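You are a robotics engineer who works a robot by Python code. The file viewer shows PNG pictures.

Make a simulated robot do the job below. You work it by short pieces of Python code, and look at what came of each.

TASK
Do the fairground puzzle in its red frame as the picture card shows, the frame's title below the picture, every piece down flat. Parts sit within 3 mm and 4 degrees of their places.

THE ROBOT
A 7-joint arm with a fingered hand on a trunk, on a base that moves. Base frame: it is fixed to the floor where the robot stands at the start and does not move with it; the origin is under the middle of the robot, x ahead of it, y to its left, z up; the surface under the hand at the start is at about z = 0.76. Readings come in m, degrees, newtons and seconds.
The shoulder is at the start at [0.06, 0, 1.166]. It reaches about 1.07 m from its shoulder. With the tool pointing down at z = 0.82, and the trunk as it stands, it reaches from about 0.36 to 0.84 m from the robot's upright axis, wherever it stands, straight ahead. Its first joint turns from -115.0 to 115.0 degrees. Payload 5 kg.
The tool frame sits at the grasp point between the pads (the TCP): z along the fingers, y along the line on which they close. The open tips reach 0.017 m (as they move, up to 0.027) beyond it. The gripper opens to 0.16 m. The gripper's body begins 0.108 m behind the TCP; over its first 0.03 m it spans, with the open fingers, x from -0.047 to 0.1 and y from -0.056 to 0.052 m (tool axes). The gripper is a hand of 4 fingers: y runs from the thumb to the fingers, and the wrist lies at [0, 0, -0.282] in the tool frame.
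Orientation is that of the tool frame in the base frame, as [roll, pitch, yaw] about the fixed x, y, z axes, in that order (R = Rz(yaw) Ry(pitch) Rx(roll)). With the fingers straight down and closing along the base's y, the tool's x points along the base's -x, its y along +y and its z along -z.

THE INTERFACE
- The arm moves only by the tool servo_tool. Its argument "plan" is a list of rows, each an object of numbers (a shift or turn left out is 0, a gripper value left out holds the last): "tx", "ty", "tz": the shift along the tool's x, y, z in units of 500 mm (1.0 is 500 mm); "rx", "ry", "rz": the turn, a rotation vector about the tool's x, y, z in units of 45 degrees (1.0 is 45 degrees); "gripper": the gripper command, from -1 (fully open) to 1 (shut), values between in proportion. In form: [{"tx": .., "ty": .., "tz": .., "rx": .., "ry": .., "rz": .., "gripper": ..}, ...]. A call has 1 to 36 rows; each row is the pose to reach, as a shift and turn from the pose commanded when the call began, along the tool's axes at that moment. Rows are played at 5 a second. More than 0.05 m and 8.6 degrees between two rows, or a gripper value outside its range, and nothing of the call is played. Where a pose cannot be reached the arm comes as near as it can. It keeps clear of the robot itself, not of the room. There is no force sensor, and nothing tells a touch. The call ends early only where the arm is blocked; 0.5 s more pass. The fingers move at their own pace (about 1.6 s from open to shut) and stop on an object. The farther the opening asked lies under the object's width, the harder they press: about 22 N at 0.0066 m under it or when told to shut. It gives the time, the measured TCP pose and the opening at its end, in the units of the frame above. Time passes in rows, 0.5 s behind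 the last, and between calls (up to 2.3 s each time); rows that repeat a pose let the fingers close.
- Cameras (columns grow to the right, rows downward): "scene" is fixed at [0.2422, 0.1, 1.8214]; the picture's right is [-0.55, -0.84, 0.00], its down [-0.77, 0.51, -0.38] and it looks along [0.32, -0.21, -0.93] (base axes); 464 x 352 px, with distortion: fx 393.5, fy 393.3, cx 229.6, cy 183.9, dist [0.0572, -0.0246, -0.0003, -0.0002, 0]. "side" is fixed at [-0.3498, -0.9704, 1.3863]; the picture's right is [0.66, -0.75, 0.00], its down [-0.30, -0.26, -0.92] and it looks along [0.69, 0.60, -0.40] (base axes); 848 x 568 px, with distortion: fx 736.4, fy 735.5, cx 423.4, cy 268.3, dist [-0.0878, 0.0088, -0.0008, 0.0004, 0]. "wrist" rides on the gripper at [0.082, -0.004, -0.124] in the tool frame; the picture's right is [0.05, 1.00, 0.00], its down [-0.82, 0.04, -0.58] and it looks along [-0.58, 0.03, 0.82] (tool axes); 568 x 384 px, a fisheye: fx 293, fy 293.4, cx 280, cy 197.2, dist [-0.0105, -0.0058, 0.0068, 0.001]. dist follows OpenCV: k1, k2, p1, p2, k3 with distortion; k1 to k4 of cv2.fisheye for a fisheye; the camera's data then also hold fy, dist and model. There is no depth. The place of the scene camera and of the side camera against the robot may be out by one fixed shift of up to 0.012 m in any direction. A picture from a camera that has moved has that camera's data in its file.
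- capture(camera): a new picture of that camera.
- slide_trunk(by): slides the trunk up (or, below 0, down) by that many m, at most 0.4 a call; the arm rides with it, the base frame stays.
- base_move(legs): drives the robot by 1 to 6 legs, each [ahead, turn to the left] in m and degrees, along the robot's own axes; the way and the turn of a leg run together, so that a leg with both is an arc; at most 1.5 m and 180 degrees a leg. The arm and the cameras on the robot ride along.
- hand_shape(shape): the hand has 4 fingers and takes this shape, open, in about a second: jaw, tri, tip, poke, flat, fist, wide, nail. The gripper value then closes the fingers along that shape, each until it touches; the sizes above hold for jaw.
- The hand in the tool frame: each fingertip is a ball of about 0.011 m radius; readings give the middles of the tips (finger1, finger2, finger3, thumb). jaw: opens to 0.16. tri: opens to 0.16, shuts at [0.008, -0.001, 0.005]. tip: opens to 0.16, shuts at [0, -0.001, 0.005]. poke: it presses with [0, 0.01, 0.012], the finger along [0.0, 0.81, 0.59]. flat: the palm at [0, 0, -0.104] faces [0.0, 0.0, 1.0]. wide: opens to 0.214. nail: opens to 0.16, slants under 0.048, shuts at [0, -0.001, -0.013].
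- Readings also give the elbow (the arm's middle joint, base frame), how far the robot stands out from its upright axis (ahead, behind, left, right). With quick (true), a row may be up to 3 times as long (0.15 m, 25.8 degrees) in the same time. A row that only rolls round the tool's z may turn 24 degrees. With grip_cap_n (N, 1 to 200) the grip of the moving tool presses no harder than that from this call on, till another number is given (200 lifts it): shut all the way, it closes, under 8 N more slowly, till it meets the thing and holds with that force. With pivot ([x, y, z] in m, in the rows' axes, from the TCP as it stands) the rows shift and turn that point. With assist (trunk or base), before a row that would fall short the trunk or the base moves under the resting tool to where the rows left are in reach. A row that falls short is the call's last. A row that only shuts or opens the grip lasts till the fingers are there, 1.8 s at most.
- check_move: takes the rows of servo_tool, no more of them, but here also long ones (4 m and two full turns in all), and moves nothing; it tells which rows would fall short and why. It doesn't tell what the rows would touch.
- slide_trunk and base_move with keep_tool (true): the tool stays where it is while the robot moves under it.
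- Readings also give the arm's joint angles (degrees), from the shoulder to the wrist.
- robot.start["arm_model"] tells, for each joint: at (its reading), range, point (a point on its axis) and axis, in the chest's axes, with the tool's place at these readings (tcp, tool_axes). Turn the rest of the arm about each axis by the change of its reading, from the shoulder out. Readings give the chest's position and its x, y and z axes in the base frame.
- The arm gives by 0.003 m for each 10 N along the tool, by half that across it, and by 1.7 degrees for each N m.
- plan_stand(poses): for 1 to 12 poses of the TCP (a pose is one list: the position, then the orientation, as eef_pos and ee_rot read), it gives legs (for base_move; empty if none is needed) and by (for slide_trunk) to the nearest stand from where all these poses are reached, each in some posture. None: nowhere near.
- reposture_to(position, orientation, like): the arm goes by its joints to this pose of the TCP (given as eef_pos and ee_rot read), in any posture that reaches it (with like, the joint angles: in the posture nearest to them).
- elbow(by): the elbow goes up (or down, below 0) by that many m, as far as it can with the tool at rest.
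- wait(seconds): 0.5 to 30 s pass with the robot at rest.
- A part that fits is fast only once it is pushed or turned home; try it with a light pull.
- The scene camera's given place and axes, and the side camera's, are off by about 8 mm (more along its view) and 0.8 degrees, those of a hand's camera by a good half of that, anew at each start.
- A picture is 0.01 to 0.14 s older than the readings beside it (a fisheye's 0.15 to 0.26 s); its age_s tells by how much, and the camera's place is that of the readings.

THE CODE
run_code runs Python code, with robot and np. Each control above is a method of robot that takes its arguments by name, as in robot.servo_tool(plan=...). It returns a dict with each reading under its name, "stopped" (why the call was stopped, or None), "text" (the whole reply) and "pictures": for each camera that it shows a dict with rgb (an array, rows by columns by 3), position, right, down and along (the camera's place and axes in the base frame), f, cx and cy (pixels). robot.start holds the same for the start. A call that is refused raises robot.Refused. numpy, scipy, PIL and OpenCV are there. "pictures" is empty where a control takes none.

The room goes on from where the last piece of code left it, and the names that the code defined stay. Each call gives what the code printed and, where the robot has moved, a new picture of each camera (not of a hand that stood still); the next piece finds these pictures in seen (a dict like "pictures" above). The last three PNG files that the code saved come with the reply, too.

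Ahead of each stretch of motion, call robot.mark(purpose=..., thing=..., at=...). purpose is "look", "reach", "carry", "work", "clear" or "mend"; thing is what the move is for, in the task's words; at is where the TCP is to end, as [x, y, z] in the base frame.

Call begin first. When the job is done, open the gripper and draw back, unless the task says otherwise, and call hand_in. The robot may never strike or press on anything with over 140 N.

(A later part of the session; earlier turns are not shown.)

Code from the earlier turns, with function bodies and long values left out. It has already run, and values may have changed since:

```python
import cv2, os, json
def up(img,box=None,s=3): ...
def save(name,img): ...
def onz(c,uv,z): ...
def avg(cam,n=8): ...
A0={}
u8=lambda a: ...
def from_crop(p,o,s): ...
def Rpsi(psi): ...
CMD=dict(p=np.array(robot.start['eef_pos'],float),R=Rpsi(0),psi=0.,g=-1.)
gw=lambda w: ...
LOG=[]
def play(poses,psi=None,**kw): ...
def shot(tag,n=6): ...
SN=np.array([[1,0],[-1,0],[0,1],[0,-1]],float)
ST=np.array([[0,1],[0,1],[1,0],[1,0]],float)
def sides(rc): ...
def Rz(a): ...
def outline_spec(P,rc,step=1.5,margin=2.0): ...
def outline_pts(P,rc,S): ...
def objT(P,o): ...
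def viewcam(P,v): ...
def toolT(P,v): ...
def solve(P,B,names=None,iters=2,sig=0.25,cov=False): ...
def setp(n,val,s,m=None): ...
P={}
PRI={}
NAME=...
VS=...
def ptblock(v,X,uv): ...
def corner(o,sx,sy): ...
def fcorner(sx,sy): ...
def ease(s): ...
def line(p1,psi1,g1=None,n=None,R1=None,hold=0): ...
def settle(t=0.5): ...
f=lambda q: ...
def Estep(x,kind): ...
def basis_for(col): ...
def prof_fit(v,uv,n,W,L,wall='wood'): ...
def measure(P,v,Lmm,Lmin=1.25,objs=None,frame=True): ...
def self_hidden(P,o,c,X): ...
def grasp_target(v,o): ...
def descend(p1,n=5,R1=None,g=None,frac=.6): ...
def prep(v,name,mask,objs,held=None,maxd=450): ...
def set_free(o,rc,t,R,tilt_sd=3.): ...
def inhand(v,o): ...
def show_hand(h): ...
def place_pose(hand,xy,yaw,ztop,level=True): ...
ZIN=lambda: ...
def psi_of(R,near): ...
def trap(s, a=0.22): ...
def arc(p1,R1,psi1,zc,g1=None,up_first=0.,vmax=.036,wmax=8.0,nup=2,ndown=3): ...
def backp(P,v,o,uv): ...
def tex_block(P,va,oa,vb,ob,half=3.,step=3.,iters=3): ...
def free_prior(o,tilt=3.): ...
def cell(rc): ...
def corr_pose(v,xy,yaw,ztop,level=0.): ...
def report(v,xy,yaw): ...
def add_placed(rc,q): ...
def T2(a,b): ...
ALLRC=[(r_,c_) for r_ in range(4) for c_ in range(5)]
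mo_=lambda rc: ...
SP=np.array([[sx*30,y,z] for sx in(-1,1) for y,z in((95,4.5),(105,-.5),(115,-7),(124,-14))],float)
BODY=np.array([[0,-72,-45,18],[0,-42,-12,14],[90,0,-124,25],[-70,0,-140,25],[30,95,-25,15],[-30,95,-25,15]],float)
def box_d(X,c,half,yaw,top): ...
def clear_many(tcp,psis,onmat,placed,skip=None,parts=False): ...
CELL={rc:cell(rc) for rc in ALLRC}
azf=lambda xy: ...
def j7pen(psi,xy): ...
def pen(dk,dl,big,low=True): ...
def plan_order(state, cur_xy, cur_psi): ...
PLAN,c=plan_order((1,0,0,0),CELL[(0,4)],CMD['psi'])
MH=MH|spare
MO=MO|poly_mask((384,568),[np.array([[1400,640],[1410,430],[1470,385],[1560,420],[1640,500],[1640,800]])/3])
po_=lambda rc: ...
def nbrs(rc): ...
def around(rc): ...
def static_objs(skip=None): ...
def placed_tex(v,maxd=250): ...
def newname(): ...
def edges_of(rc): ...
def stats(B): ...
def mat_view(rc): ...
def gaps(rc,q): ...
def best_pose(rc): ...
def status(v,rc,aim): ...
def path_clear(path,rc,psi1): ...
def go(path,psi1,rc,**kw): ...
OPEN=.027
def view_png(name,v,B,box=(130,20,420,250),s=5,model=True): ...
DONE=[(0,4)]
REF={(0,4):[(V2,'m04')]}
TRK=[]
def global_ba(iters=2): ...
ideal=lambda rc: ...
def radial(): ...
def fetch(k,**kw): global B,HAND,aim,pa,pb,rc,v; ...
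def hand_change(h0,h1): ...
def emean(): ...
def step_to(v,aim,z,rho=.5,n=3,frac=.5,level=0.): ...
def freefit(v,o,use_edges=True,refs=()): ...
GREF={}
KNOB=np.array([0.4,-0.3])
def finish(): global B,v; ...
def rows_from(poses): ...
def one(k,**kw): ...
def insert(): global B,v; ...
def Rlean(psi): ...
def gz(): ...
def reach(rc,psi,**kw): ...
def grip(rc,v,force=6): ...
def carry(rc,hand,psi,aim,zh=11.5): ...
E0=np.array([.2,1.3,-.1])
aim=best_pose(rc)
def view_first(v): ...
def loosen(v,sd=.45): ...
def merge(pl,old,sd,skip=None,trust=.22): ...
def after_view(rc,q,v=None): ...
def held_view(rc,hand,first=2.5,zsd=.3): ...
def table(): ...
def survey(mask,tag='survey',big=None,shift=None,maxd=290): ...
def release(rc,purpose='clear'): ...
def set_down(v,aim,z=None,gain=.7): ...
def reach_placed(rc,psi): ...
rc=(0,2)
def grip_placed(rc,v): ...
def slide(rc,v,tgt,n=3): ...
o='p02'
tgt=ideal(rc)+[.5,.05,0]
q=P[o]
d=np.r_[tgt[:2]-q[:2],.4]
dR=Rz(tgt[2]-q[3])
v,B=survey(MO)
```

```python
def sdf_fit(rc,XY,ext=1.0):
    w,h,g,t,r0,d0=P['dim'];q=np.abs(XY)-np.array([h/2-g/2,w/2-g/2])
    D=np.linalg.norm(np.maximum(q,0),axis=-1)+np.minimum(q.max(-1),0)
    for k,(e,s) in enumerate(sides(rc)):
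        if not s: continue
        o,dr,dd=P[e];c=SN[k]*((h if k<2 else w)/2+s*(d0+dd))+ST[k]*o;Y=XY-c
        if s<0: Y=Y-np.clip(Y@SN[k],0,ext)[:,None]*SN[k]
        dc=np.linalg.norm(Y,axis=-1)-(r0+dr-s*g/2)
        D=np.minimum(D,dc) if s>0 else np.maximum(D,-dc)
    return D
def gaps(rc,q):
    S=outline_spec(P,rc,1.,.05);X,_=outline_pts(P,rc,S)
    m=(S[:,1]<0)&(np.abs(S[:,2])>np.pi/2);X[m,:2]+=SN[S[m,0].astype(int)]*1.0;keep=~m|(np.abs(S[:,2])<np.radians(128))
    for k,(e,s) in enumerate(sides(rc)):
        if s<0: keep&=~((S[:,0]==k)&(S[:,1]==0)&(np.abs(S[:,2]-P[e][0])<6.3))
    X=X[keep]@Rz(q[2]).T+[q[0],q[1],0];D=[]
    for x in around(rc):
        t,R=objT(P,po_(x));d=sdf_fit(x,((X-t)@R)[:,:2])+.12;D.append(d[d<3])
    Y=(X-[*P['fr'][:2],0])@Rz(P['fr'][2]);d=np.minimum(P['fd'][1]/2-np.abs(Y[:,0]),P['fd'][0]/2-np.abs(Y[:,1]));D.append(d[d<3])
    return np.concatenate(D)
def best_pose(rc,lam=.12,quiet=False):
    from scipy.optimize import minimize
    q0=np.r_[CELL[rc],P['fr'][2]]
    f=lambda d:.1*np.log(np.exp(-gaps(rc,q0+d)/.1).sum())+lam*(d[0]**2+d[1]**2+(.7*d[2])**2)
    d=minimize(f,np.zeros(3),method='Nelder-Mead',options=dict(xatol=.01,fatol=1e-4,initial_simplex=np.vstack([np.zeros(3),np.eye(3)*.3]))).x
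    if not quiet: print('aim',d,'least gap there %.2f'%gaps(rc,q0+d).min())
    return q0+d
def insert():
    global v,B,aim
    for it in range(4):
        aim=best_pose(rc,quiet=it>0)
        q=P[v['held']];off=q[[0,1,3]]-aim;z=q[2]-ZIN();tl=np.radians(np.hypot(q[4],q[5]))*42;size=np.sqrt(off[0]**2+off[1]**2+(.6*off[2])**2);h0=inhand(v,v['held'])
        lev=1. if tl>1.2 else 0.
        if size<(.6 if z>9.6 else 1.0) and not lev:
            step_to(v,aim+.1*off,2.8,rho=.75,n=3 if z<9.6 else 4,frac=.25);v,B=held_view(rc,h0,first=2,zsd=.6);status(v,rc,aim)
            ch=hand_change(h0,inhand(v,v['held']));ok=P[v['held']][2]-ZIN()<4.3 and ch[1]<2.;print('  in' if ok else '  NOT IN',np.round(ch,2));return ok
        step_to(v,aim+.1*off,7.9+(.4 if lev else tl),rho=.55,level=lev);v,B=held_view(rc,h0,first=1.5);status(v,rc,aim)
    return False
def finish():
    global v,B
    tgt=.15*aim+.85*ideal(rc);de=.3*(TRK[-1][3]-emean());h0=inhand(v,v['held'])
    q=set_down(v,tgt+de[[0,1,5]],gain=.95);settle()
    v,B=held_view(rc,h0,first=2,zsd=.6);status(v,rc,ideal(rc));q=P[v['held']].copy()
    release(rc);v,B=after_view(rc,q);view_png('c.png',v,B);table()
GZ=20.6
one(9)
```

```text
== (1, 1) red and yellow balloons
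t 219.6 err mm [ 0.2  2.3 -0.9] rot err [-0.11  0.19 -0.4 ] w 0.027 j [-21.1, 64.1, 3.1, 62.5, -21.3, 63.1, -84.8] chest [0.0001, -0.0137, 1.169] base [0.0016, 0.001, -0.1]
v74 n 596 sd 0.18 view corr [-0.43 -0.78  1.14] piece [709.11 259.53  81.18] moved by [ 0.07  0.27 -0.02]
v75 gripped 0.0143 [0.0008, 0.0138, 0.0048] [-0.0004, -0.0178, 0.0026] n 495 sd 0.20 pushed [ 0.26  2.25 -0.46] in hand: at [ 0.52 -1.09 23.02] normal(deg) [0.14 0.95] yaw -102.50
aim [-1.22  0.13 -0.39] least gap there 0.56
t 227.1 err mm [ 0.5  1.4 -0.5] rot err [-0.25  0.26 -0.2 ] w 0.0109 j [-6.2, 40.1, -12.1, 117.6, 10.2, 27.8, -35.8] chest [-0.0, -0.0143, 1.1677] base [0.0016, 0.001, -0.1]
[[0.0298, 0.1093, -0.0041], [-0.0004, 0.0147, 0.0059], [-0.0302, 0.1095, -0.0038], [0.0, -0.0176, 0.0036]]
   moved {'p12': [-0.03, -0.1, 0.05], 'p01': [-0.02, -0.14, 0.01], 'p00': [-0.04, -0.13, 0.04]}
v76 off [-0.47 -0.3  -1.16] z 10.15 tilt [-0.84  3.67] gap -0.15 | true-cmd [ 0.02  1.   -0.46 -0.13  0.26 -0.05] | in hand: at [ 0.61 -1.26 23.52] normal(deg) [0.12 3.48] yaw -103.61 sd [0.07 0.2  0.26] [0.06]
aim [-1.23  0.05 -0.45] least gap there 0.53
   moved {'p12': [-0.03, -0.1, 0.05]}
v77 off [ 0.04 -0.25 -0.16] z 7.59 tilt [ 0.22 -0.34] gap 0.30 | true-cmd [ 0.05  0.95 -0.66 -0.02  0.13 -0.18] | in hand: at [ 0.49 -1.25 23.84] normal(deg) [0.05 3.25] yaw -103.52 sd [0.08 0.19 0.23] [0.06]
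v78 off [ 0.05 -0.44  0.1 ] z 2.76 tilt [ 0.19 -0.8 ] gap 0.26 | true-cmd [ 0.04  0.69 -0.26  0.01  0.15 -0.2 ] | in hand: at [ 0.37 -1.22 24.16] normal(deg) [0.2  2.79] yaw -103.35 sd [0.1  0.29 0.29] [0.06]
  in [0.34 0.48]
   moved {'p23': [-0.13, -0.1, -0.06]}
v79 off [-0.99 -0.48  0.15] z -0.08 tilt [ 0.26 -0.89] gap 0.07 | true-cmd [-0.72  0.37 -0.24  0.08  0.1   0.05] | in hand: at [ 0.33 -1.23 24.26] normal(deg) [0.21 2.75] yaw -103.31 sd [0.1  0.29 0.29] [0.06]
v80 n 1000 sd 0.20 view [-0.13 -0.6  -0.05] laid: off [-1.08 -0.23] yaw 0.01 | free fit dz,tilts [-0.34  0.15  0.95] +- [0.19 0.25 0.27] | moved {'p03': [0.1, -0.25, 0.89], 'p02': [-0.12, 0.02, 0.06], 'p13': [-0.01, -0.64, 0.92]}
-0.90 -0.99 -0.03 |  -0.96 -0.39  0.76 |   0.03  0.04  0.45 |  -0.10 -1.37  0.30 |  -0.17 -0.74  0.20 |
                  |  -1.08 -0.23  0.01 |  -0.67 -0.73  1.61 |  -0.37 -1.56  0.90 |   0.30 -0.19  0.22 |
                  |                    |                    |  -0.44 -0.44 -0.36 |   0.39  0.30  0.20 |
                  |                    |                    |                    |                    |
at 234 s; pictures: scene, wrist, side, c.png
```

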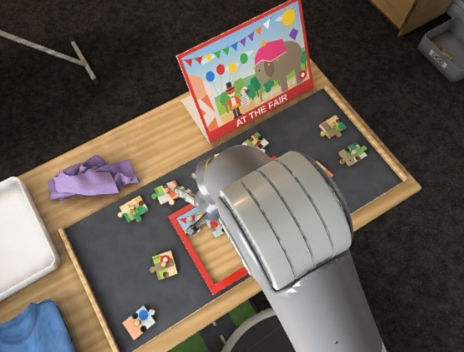

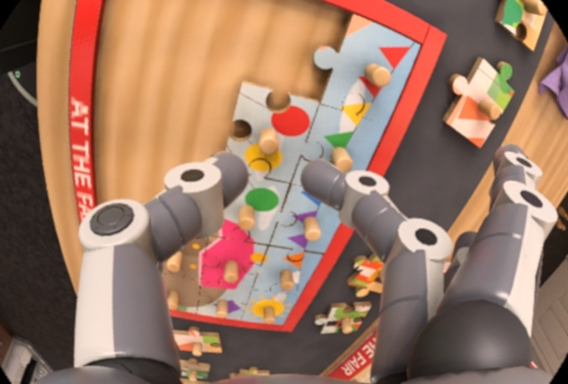

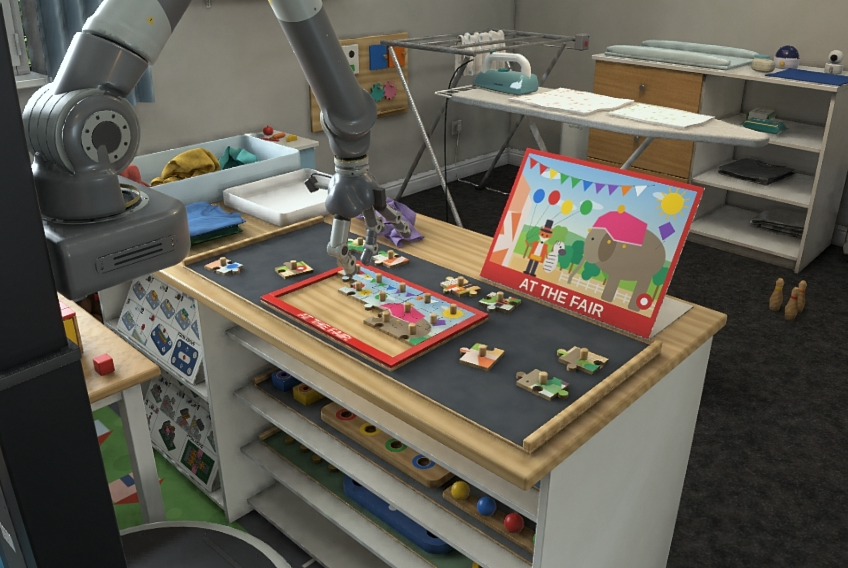

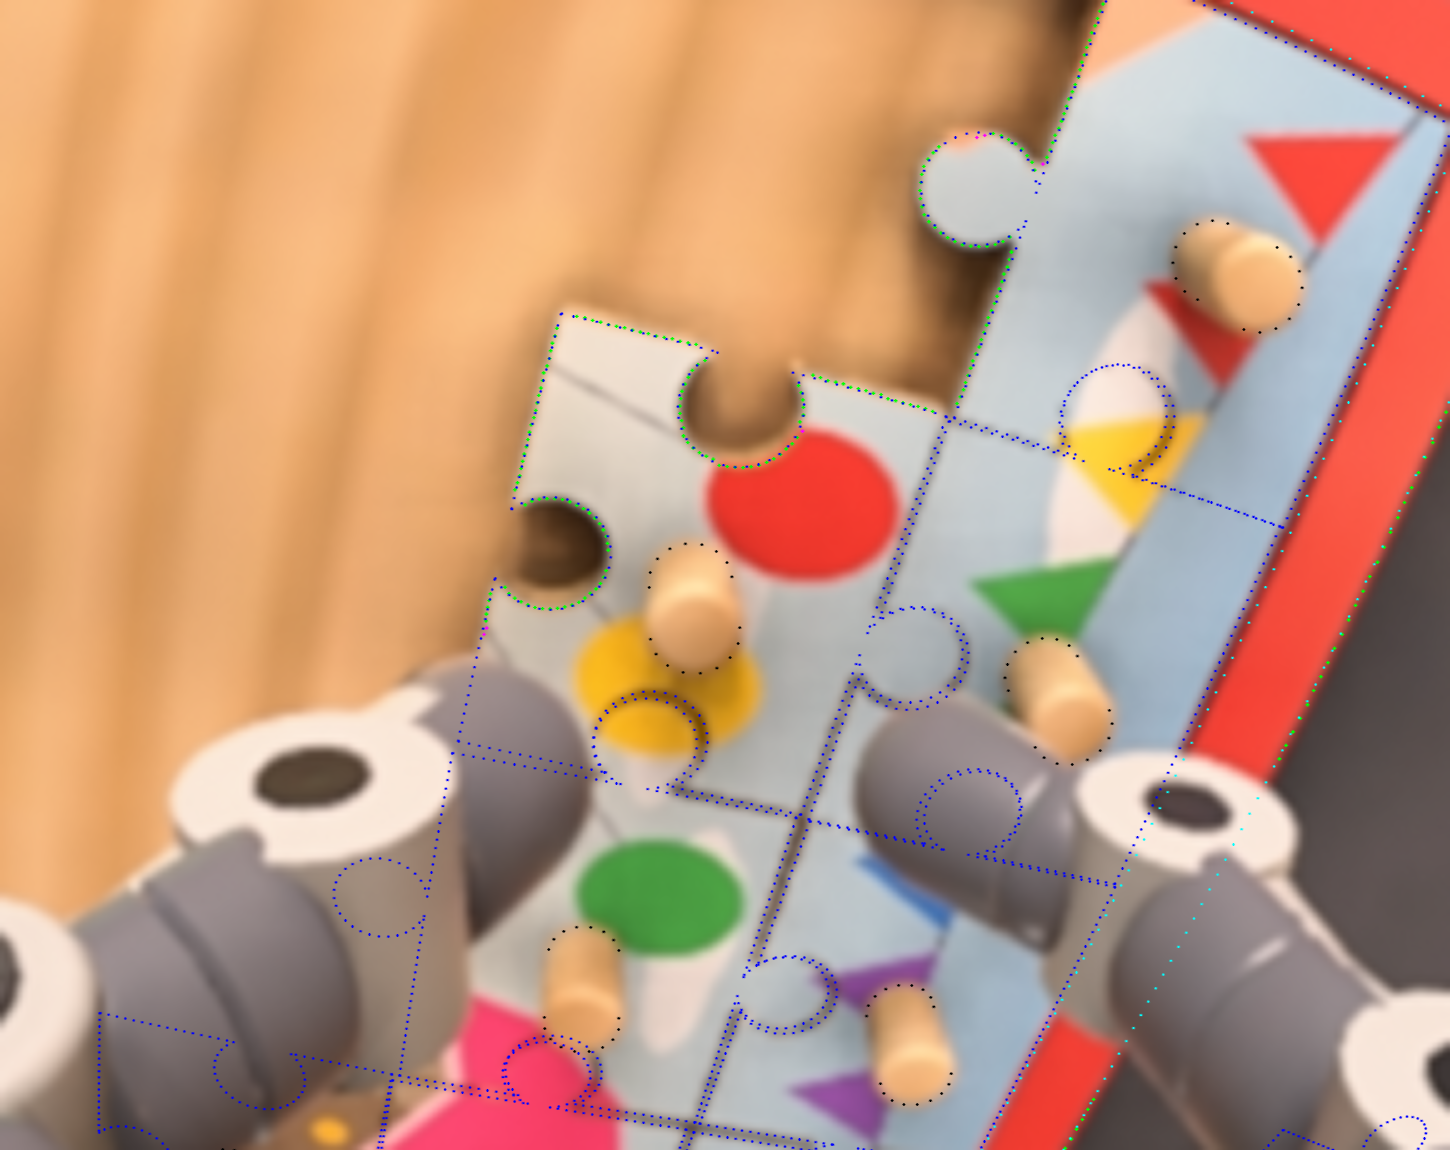

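```python
g=GREF[(1,1)][0]
for l in LOG[-9:-5]: print(l[0]['p']*1e3,np.array(l[1]['eef_pos'])*1e3-l[0]['p']*1e3,l[1]['ee_rot'],l[1]['fingertips'])
ims,_,_,_=avg('scene',6);imd,_,_,_=avg('side',6)
a=np.hstack([up(A0['scene'],(0,140,150,352),4),up(ims,(0,140,150,352),4)])
save('a.png',u8(a))
save('b.png',u8(np.vstack([np.hstack([up(REF[(1,1)][0][0]['im'],None,1.6),up(g['im'],None,1.6)])])))
def shift_of(A,Bm,box):
    a=cv2.cvtColor(A[box[1]:box[3],box[0]:box[2]],cv2.COLOR_RGB2GRAY);b=cv2.cvtColor(Bm[box[1]:box[3],box[0]:box[2]],cv2.COLOR_RGB2GRAY)
    return cv2.findTransformECC(a,b,np.eye(2,3,dtype=np.float32),cv2.MOTION_TRANSLATION)[1][:,2]
print('tray, scene px',shift_of(A0['scene'],ims,(0,172,40,215)),shift_of(A0['scene'],ims,(15,240,62,290)),'side px',shift_of(A0['side'],imd,(220,165,300,215)))
print('cloth',shift_of(A0['scene'],ims,(45,155,110,203)))
c=viewcam(P,VS)
print([T2(from_crop(a,(40,0),4),from_crop(b,(180,130),3)) for a,b in(([62,1060],[297,250]),)],onz(c,[[14,178],[55,265],[0,298]],.80)*1e3)
```

```text
[ 574.68 -116.05  798.63] [ 1.52  1.75 -1.43] [179.8, -0.1, 176.4] [[0.03, 0.0949, 0.0037], [0.0006, 0.0133, 0.0052], [-0.03, 0.0952, 0.0035], [-0.0004, -0.0175, 0.0036]]
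[ 574.68 -116.05  834.63] [-0.48  2.15  0.97] [179.7, -0.1, 176.4] [[0.0303, 0.1245, -0.0136], [0.0, 0.0241, 0.0056], [-0.0296, 0.1256, -0.0154], [-0.0002, -0.0269, 0.0037]]
[709.22 258.28 820.22] [ 0.18  2.32 -1.32] [-179.9, -0.2, -177.4] [[0.0297, 0.1241, -0.0151], [0.0, 0.0241, 0.0056], [-0.0298, 0.1235, -0.0134], [0.0001, -0.0264, 0.0038]]
[709.5  258.44 792.17] [0.1  5.36 3.03] [178.7, -0.2, -176.7] [[0.0293, 0.1162, -0.0092], [0.0008, 0.0138, 0.0048], [-0.0303, 0.1072, -0.0009], [-0.0004, -0.0178, 0.0026]]
tray, scene px [ 1.86 -0.67] [ 2.84 -1.25] side px [-0.43  0.69]
cloth [-0.01 -0.03]
[array([660.04, 362.08, 799.66])] [[945.73 356.02 800.  ]
 [660.04 362.18 800.  ]
 [660.2  505.38 800.  ]]
at 234 s; pictures: a.png, b.png
```

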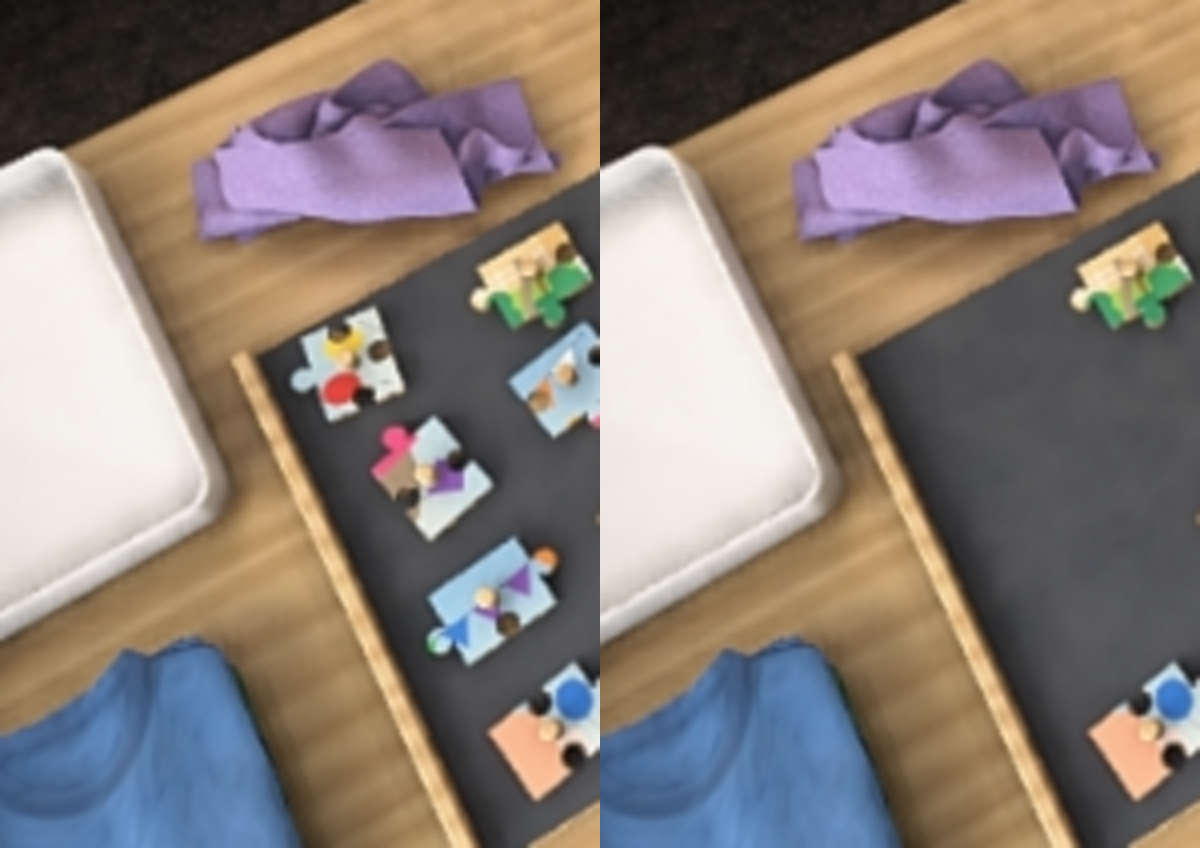

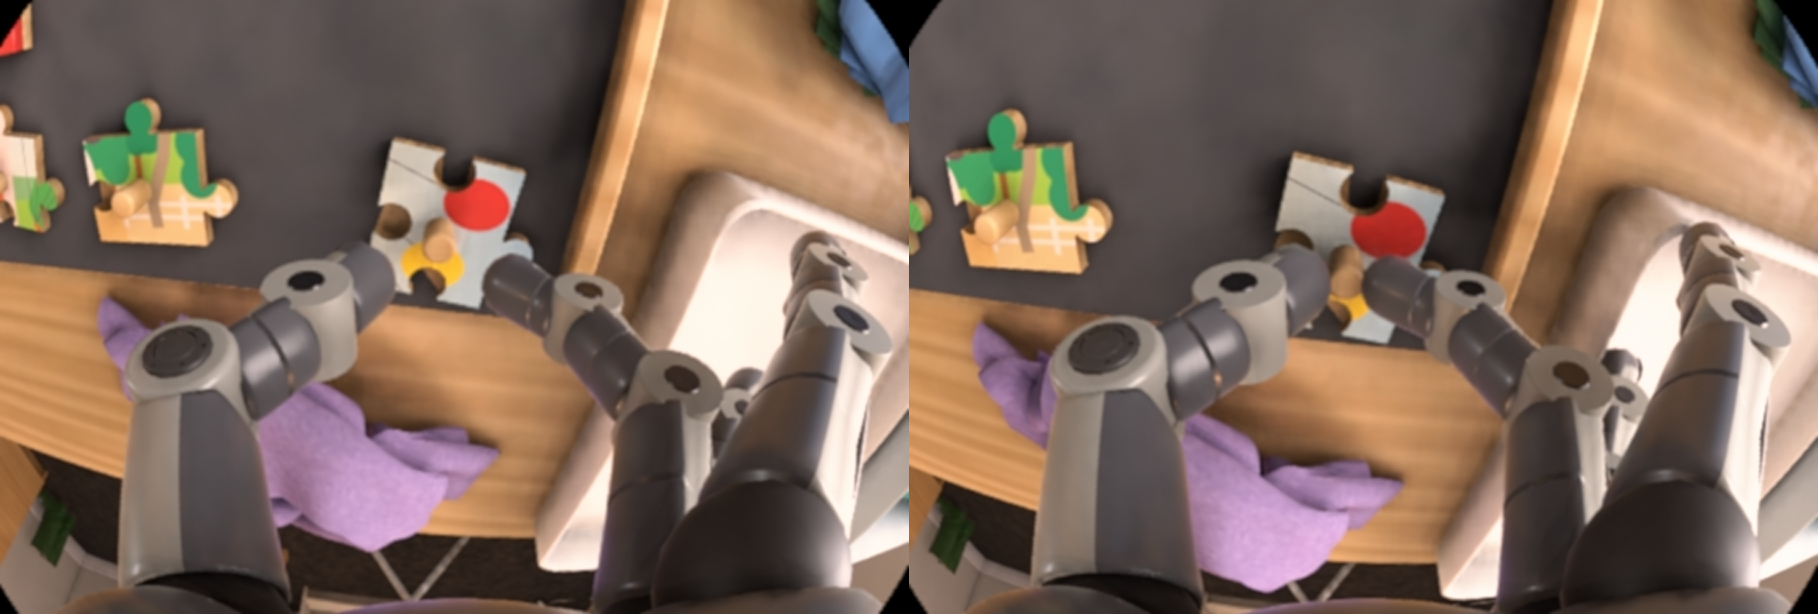

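```python
print('clothes',onz(viewcam(P,VS),[[47,299],[57,310],[75,351],[30,302]],.80)*1e3)
_cm=clear_many
def clear_many(tcp,psis,onmat,placed,skip=None):
    dk,dl,big=_cm(tcp,psis,onmat,placed,skip)
    Rs=np.array([Rpsi(a) for a in psis]);X=np.broadcast_to(tcp,(len(psis),3))[:,None]+np.einsum('nij,kj->nki',Rs,np.vstack([SP,BODY[:,:3]]));rad=np.r_[np.full(len(SP),12.),BODY[:,3]]
    d=np.minimum(box_d(X,np.array([800,550.]),np.array([160,210]),0,805),box_d(X,np.array([430,560.]),np.array([160,165]),0,815))-rad
    return dk,dl,np.minimum(big,d.min(1))
def pen(dk,dl,big,low=True):
    return np.where(dk<9,1e4,np.maximum(16-dk,0)*.8)+(np.where(dl<5,1e4,np.maximum(12-dl,0)*.6) if low else 0)+np.where(big<22,1e4,np.maximum(40-big,0)*.3)
state=tuple(sum((r_,c_) in DONE for c_ in range(5)) for r_ in range(4));print(state)
PLAN,c=plan_order(state,CELL[(1,1)],CMD['psi']);print(c)
placed=list(DONE)
for rc_,a,b in PLAN:
    onmat=[x for x in ALLRC if x not in placed];q=P[mo_(rc_)]
    print(rc_,NAME[rc_],a,round(b),np.round(np.ravel(clear_many(np.r_[q[:2],P['zz'][0]+19.5],[a],onmat,placed,rc_))),np.round(np.ravel(clear_many(np.r_[CELL[rc_],ZIN()+20],[b],onmat,placed,rc_))));placed.append(rc_)
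```

```text
clothes [[593.69 412.11 800.  ]
 [556.06 402.45 800.  ]
 [447.71 404.81 800.  ]
 [610.3  448.96 800.  ]]
(5, 4, 2, 0)
274.0952445189757
(3, 4) ball corner -96.0 -174 [47. 25. 99.] [ 29.  34. 259.]
(2, 2) elephant eye -183.0 -3 [100.   6. 193.] [ 19.   4. 238.]
(3, 3) elephant leg -30.0 -212 [97. 78. 64.] [ 22.   4. 279.]
(2, 1) ringmaster head -198.0 -28 [99. 50. 41.] [ 18.   4. 182.]
(1, 0) blue balloon -99.0 -107 [157.  33.  87.] [ 16.   4. 101.]
(3, 2) trunk and fence -186.0 -8 [12. 27. 32.] [ 13.   4. 280.]
(3, 1) ringmaster legs -15.0 -183 [53. 48. 64.] [ 11.   4. 262.]
(2, 0) middle tent -186.0 2 [56. 21. 42.] [ 84.  37. 219.]
(3, 0) tent corner -81.0 -184 [ 62.  21. 118.] [ 13.   4. 242.]
at 234 s; pictures: none, as the robot has not moved
```

```python
one(0)
```

```text
== (3, 4) ball corner
t 236.3 err mm [0.1 2.  0.7] rot err [0.02 0.2  0.1 ] w 0.0259 j [-33.2, 41.0, -17.9, 115.8, 16.8, 31.4, -5.0] chest [0.0002, -0.0131, 1.1684] base [0.0016, 0.001, -0.1]
v81 n 655 sd 0.16 view corr [-0.39 -0.61 -0.38] piece [512.53 133.45  75.57] moved by [-0.17 -0.04 -0.16]
v82 gripped 0.015 [-0.0003, 0.013, 0.0044] [0.0002, -0.0183, 0.0034] n 646 sd 0.17 pushed [-0.55  0.09 -1.68] in hand: at [ 0.46 -0.45 20.59] normal(deg) [-0.09 -0.11] yaw -10.20
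aim [ 0.2   0.13 -0.08] least gap there 0.55
t 244.0 err mm [-0.3  1.5 -1.3] rot err [-0.18 -0.13  0.29] w 0.0137 j [5.9, 40.5, -29.5, 126.4, 41.8, 28.0, -0.5] chest [-0.0014, -0.0128, 1.1667] base [0.0016, 0.001, -0.1]
[[0.0302, 0.095, 0.0058], [-0.0003, 0.013, 0.0044], [-0.0298, 0.0954, 0.0047], [0.0002, -0.0183, 0.0034]]
   moved {'p24': [0.0, -0.01, -0.09]}
v83 off [-0.78  0.86 -1.  ] z 10.11 tilt [1.74 0.2 ] gap -0.40 | true-cmd [-0.66  1.65 -0.82 -0.12 -0.12  0.16] | in hand: at [ 0.57 -0.99 20.75] normal(deg) [0.06 1.88] yaw -11.37 sd [0.11 0.21 0.3 ] [0.08]
aim [ 0.16  0.11 -0.  ] least gap there 0.54
v84 off [ 0.01  1.15 -0.27] z 8.22 tilt [0.21 0.08] gap -0.01 | true-cmd [-0.22  2.53 -0.61  0.12 -0.03 -0.05] | in hand: at [ 0.54 -0.99 20.8 ] normal(deg) [0.06 1.86] yaw -11.37 sd [0.12 0.21 0.31] [0.09]
v85 off [-0.42  0.19 -0.29] z 8.28 tilt [0.18 0.01] gap 0.38 | true-cmd [-0.58  2.2  -0.27  0.12 -0.12 -0.28] | in hand: at [ 0.53 -0.99 20.81] normal(deg) [0.08 1.82] yaw -11.38 sd [0.12 0.21 0.3 ] [0.09]
v86 off [ 0.01 -0.2   0.23] z 2.25 tilt [-0.14 -0.05] gap 0.60 | true-cmd [-0.28  1.85 -0.67  0.18 -0.1   0.01] | in hand: at [ 0.4  -1.01 20.98] normal(deg) [0.07 1.44] yaw -11.34 sd [0.15 0.27 0.4 ] [0.09]
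  in [0.21 0.38]
v87 off [0.43 0.02 0.17] z -0.08 tilt [ 0.19 -0.2 ] gap 0.46 | true-cmd [ 0.08  1.75 -0.81  0.2  -0.11  0.26] | in hand: at [ 0.49 -1.06 20.91] normal(deg) [-0.12  1.74] yaw -11.46 sd [0.16 0.28 0.42] [0.09]
v88 n 683 sd 0.19 view [-0.53  1.13 -0.61] laid: off [ 0.72 -0.24] yaw -0.17 | free fit dz,tilts [-0.23 -0.11  0.22] +- [0.14 0.22 0.18] | moved {}
-0.90 -0.99 -0.03 |  -0.96 -0.39  0.76 |   0.03  0.04  0.45 |  -0.10 -1.37  0.30 |  -0.17 -0.74  0.20 |
                  |  -1.08 -0.23  0.01 |  -0.52 -0.66  1.59 |  -0.37 -1.56  0.90 |   0.24 -0.18  0.22 |
                  |                    |                    |  -0.41 -0.41 -0.24 |   0.31  0.25  0.10 |
                  |                    |                    |                    |   0.72 -0.24 -0.17 |
at 252 s; pictures: scene, wrist, side, c.png
```

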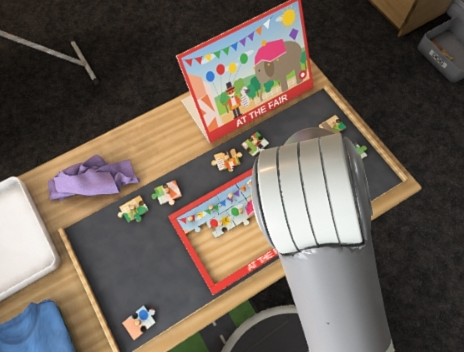

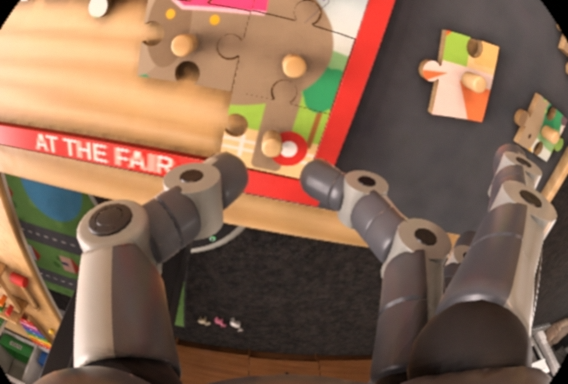

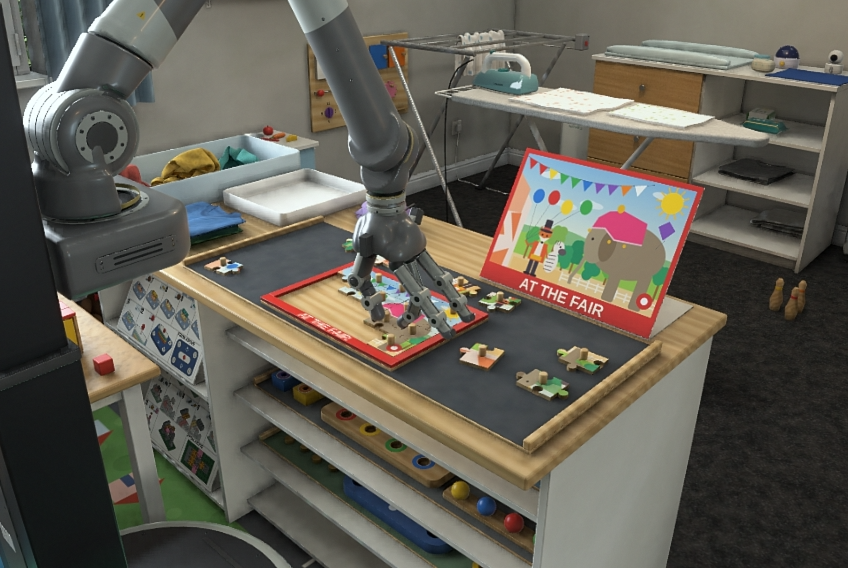

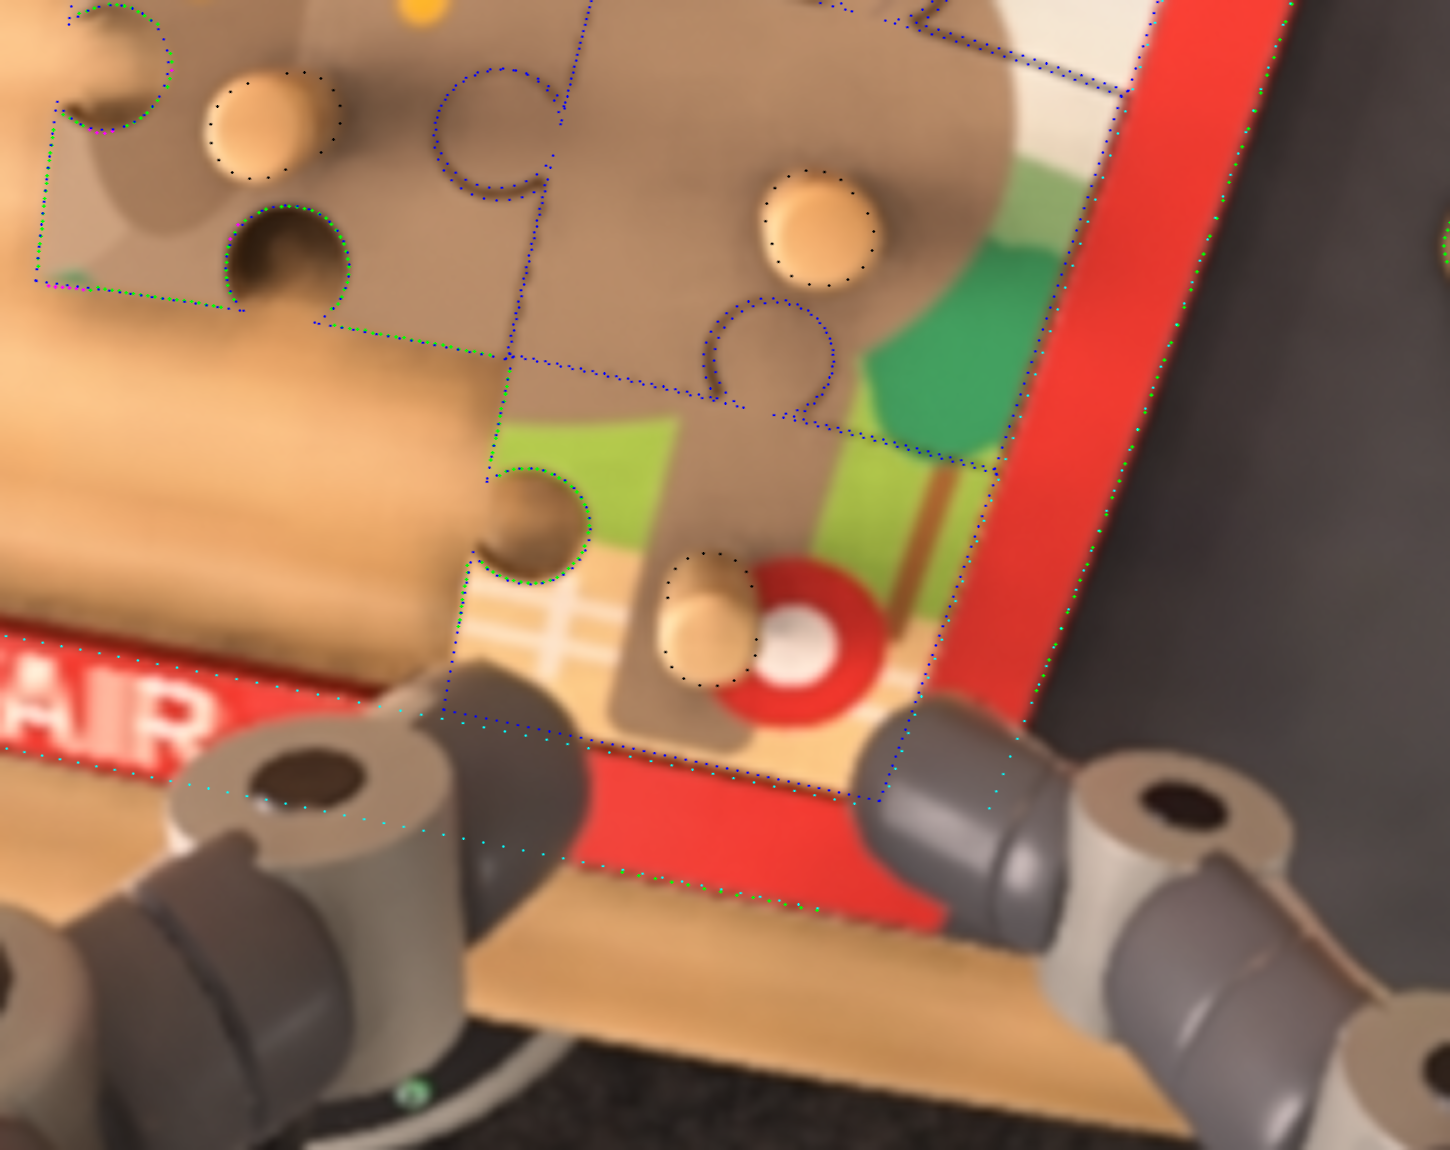

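```python
one(1)
```

```text
== (2, 2) elephant eye
t 255.0 err mm [ 0.7  1.8 -0.1] rot err [ 0.09 -0.11 -0.1 ] w 0.0271 j [24.3, 60.7, -37.0, 82.0, 26.1, 59.4, 3.2] chest [-0.0014, -0.0129, 1.1667] base [0.0016, 0.001, -0.1]
v89 n 632 sd 0.17 view corr [-0.22  0.03 -0.64] piece [ 488.28 -485.94  177.84] moved by [-0.07  0.06 -0.04]
v90 gripped 0.0147 [-0.0004, 0.013, 0.0045] [-0.0001, -0.0188, 0.0036] n 544 sd 0.17 pushed [ 0.1   0.84 -0.08] in hand: at [ 0.44 -1.24 20.43] normal(deg) [ 0.24 -0.04] yaw -179.25
aim [-0.7  -0.83 -0.03] least gap there 0.13
t 265.5 err mm [0.3 0.2 0.2] rot err [ 0.08 -0.31 -0.31] w 0.0139 j [16.6, 36.5, 3.2, 125.7, -12.9, 20.3, -98.5] chest [-0.0014, -0.0127, 1.1666] base [0.0016, 0.001, -0.1]
[[0.0301, 0.0953, 0.0037], [0.0005, 0.0137, 0.0043], [-0.0298, 0.0954, 0.005], [-0.0001, -0.0188, 0.0036]]
   moved {'p02': [-0.03, 0.13, -0.04], 'p24': [0.02, -0.03, 0.42], 'p12': [-0.01, 0.16, -0.07], 'p01': [-0.02, 0.07, -0.01], 'p11': [0.02, 0.11, -0.02]}
v91 off [ 0.54 -0.7   0.01] z 10.93 tilt [-1.62 -0.81] gap -0.35 | true-cmd [ 0.86  0.77  0.    0.11 -0.2  -0.27] | in hand: at [ 0.61 -1.45 20.59] normal(deg) [0.71 1.69] yaw -178.97 sd [0.09 0.17 0.44] [0.04]
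aim [-0.65 -0.71  0.07] least gap there 0.16
   moved {'p14': [0.02, 0.02, 0.0], 'p12': [-0.01, 0.13, -0.05], 'p01': [0.05, 0.04, -0.04], 'p11': [0.07, 0.11, -0.0]}
v92 off [-0.41 -0.71  0.35] z 8.26 tilt [-0.05  0.07] gap -0.53 | true-cmd [ 0.18  0.38 -0.04 -0.03  0.11  0.13] | in hand: at [ 0.56 -1.44 20.63] normal(deg) [0.94 1.59] yaw -178.92 sd [0.08 0.17 0.43] [0.04]
   moved {'p14': [0.02, 0.03, 0.01]}
v93 off [ 0.13 -0.15 -0.17] z 2.71 tilt [0.03 0.06] gap 0.10 | true-cmd [ 0.35  0.45 -0.14  0.08  0.08 -0.15] | in hand: at [ 0.55 -1.43 20.63] normal(deg) [0.92 1.62] yaw -178.88 sd [0.1  0.24 0.56] [0.04]
  in [0.01 0.04]
   moved {'p14': [0.03, 0.08, 0.01], 'p12': [0.13, 0.06, -0.71]}
v94 off [ 0.6  -0.65  0.11] z 0.54 tilt [ 0.21 -0.45] gap -0.40 | true-cmd [ 0.93  0.18  0.14  0.06  0.08 -0.15] | in hand: at [ 0.43 -1.51 20.53] normal(deg) [1.41 1.39] yaw -178.74 sd [0.11 0.26 0.62] [0.04]
v95 n 971 sd 0.21 view [-0.57  0.85  0.64] laid: off [-0.16 -0.06] yaw 0.79 | free fit dz,tilts [-0.06 -0.24  0.12] +- [0.19 0.28 0.28] | moved {'p03': [0.43, -0.08, 0.01]}
-0.90 -0.99 -0.03 |  -0.96 -0.24  0.66 |   0.09  0.30  0.34 |   0.13 -1.24  0.25 |  -0.17 -0.74  0.20 |
                  |  -0.96  0.10 -0.04 |  -0.22 -0.26  0.63 |  -0.37 -1.56  0.90 |   0.35 -0.11  0.22 |
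                  |                    |  -0.16 -0.06  0.79 |  -0.11 -0.27 -0.26 |   0.34  0.12  0.54 |
                  |                    |                    |                    |   0.94 -0.22 -0.15 |
at 272 s; pictures: scene, wrist, side, c.png
```

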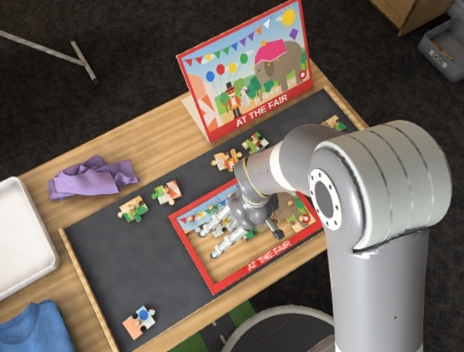

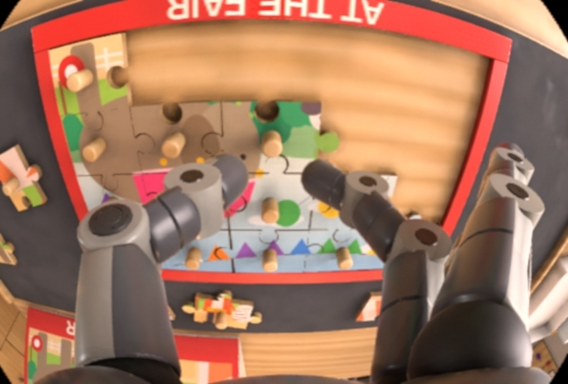

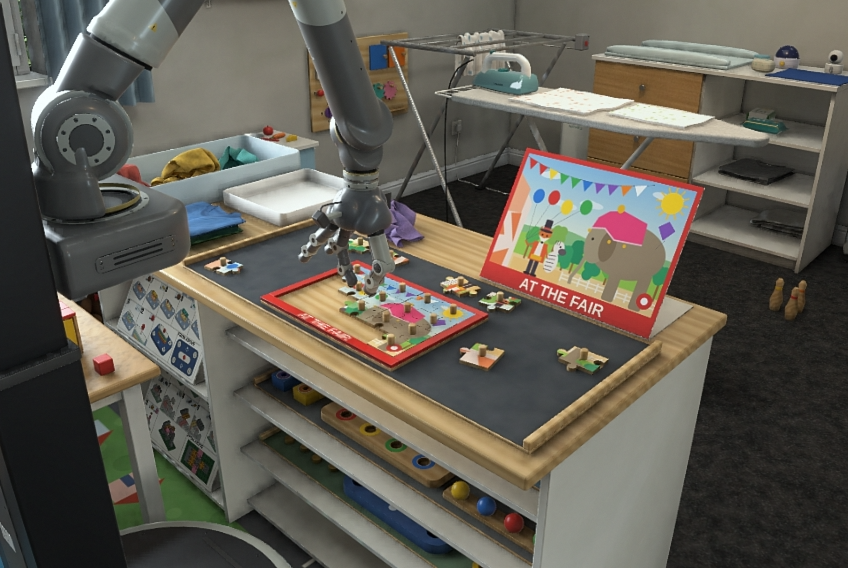

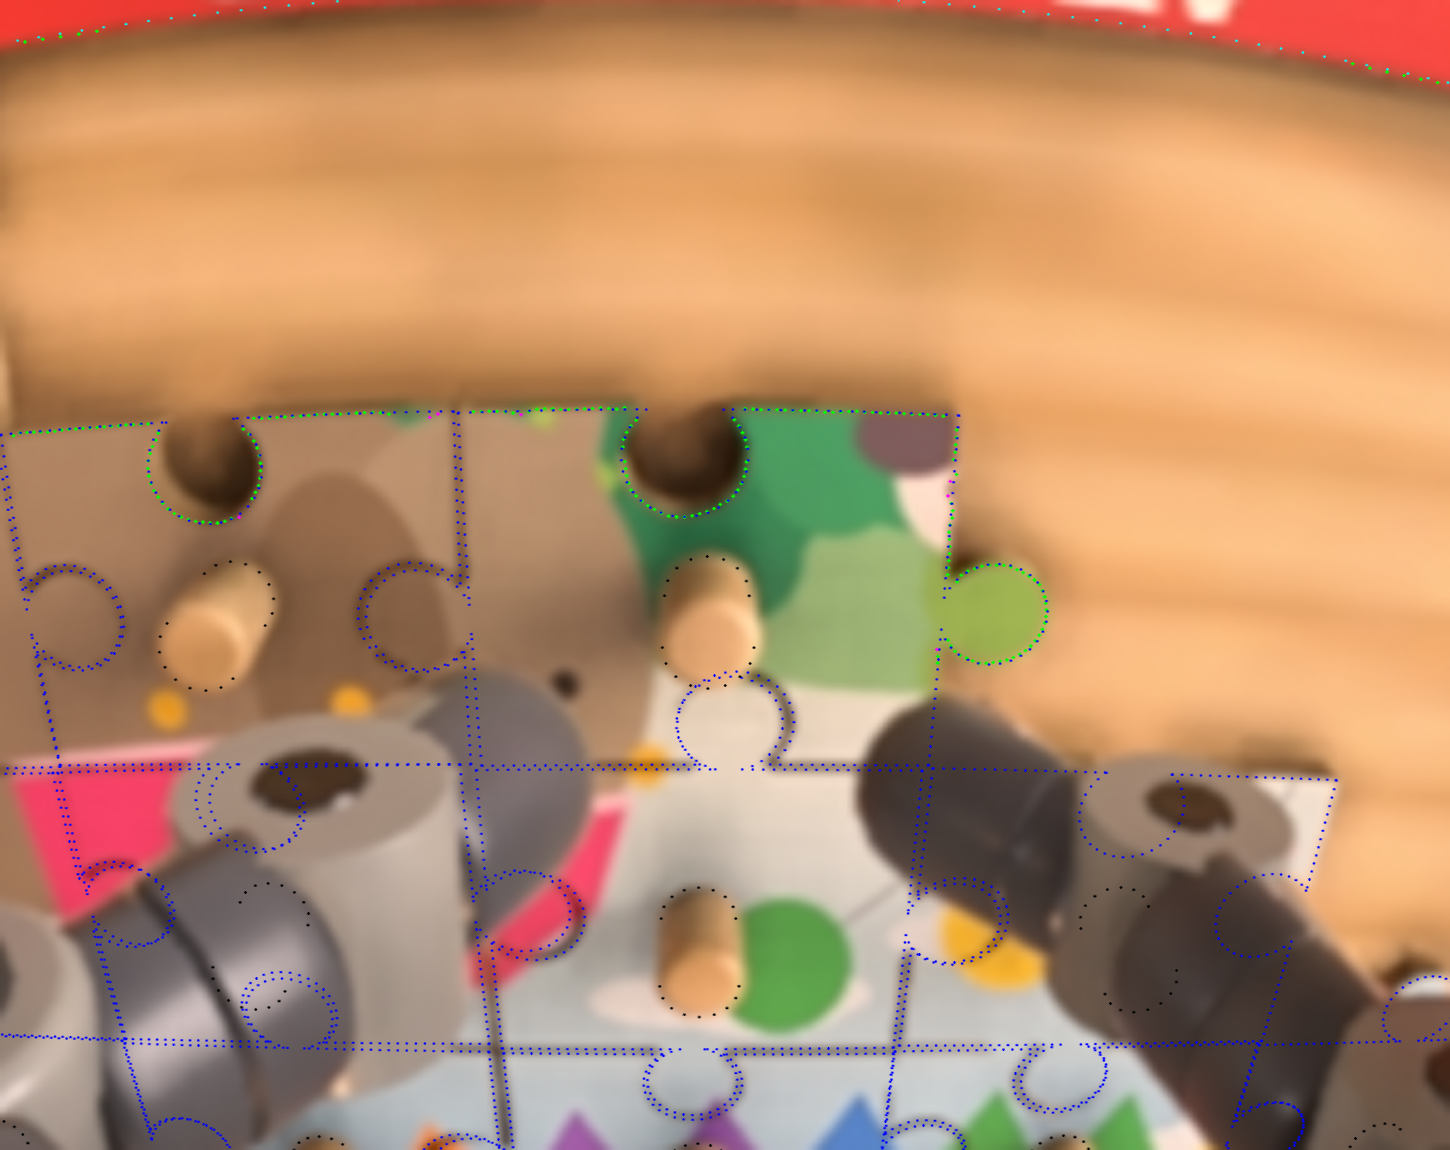

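```python
print(PLAN[2]); one(2)
```

```text
((3, 3), np.float64(-30.0), np.float64(-212.02105929756348))
== (3, 3) elephant leg
t 277.0 err mm [-0.4  2.  -0.5] rot err [ 0.22 -0.01 -0.1 ] w 0.0275 j [42.3, 65.8, 0.2, 57.4, -18.7, 66.3, -119.9] chest [-0.0014, -0.0129, 1.1671] base [0.0016, 0.001, -0.1]
v96 n 336 sd 0.19 view corr [ 0.12 -0.43  1.08] piece [ 593.31 -496.2   179.88] moved by [ 0.07  0.06 -0.11]
v97 gripped 0.0118 [-0.0002, 0.0138, 0.0042] [0.0002, -0.0181, 0.0039] n 299 sd 0.20 pushed [ 0.03 -0.86 -0.73] in hand: at [ 0.89 -1.26 20.92] normal(deg) [-0.15  0.12] yaw 29.23
aim [ 0.09 -0.12  0.49] least gap there 0.25
t 288.3 err mm [-0.6  2.1 -0.2] rot err [ 0.09 -0.05  0.25] w 0.0104 j [-8.1, 40.8, -35.4, 131.3, 52.7, 29.3, 35.6] chest [-0.0014, -0.0127, 1.1667] base [0.0016, 0.001, -0.1]
[[0.0305, 0.0939, 0.0046], [0.0007, 0.0144, 0.0062], [-0.0304, 0.0967, 0.0037], [0.0002, -0.0181, 0.0039]]
   moved {'p13': [-0.02, 0.11, -0.05], 'p24': [-0.01, 0.02, -0.05]}
v98 off [-0.64  0.51  0.09] z 10.07 tilt [ 1.17 -0.85] gap -0.31 | true-cmd [-0.63  1.94 -0.53  0.13 -0.19  0.23] | in hand: at [ 1.09 -1.16 21.42] normal(deg) [-0.03  1.23] yaw 29.10 sd [0.11 0.15 0.27] [0.09]
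aim [ 0.05 -0.16  0.46] least gap there 0.24
   moved {'p13': [-0.04, 0.09, -0.05], 'p24': [-0.03, 0.01, -0.05]}
v99 off [ 0.32 -0.28  0.1 ] z 9.01 tilt [ 1.2  -0.83] gap -0.11 | true-cmd [ 0.09  1.36 -0.24  0.14 -0.18  0.23] | in hand: at [ 1.04 -1.15 21.53] normal(deg) [-0.02  1.24] yaw 29.09 sd [0.11 0.15 0.27] [0.09]
   moved {'p13': [-0.03, 0.08, -0.05], 'p24': [-0.02, 0.01, -0.04], 'p23': [0.06, -0.04, 0.08]}
v100 off [-0.06  0.08 -0.39] z 2.88 tilt [ 0.87 -0.98] gap -0.05 | true-cmd [-0.05  1.53 -0.11  0.18 -0.19 -0.2 ] | in hand: at [ 1.09 -1.12 21.58] normal(deg) [-0.32  1.  ] yaw 29.07 sd [0.12 0.18 0.32] [0.09]
  in [0.08 0.39]
   moved {'p13': [-0.02, 0.07, -0.06], 'p24': [-0.01, 0.0, -0.04]}
v101 off [ 0.48 -0.73  0.44] z -0.00 tilt [ 0.18 -0.95] gap 0.05 | true-cmd [ 0.49  0.91 -0.08  0.17 -0.22 -0.15] | in hand: at [ 1.1  -1.   21.62] normal(deg) [-0.62  0.39] yaw 29.47 sd [0.12 0.18 0.32] [0.09]
v102 n 486 sd 0.13 view [-0.07 -0.04 -1.23] laid: off [ 0.55 -0.94] yaw 0.23 | free fit dz,tilts [-0.28 -0.08 -0.04] +- [0.16 0.27 0.22] | moved {'p13': [-0.03, 0.1, -0.22], 'p01': [-0.01, 0.12, 0.14], 'p00': [0.01, 0.03, -0.02]}
-0.89 -0.96 -0.06 |  -0.97 -0.12  0.80 |   0.13  0.37  0.41 |   0.13 -1.24  0.25 |  -0.17 -0.74  0.20 |
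                  |  -1.06  0.21 -0.03 |  -0.25 -0.22  0.50 |  -0.50 -1.11  0.46 |   0.35 -0.11  0.22 |
                  |                    |  -0.25 -0.19  0.75 |  -0.03 -0.41 -0.05 |   0.27  0.20  0.32 |
                  |                    |                    |   0.55 -0.94  0.23 |   0.76 -0.31 -0.20 |
at 296 s; pictures: scene, wrist, side, c.png
```

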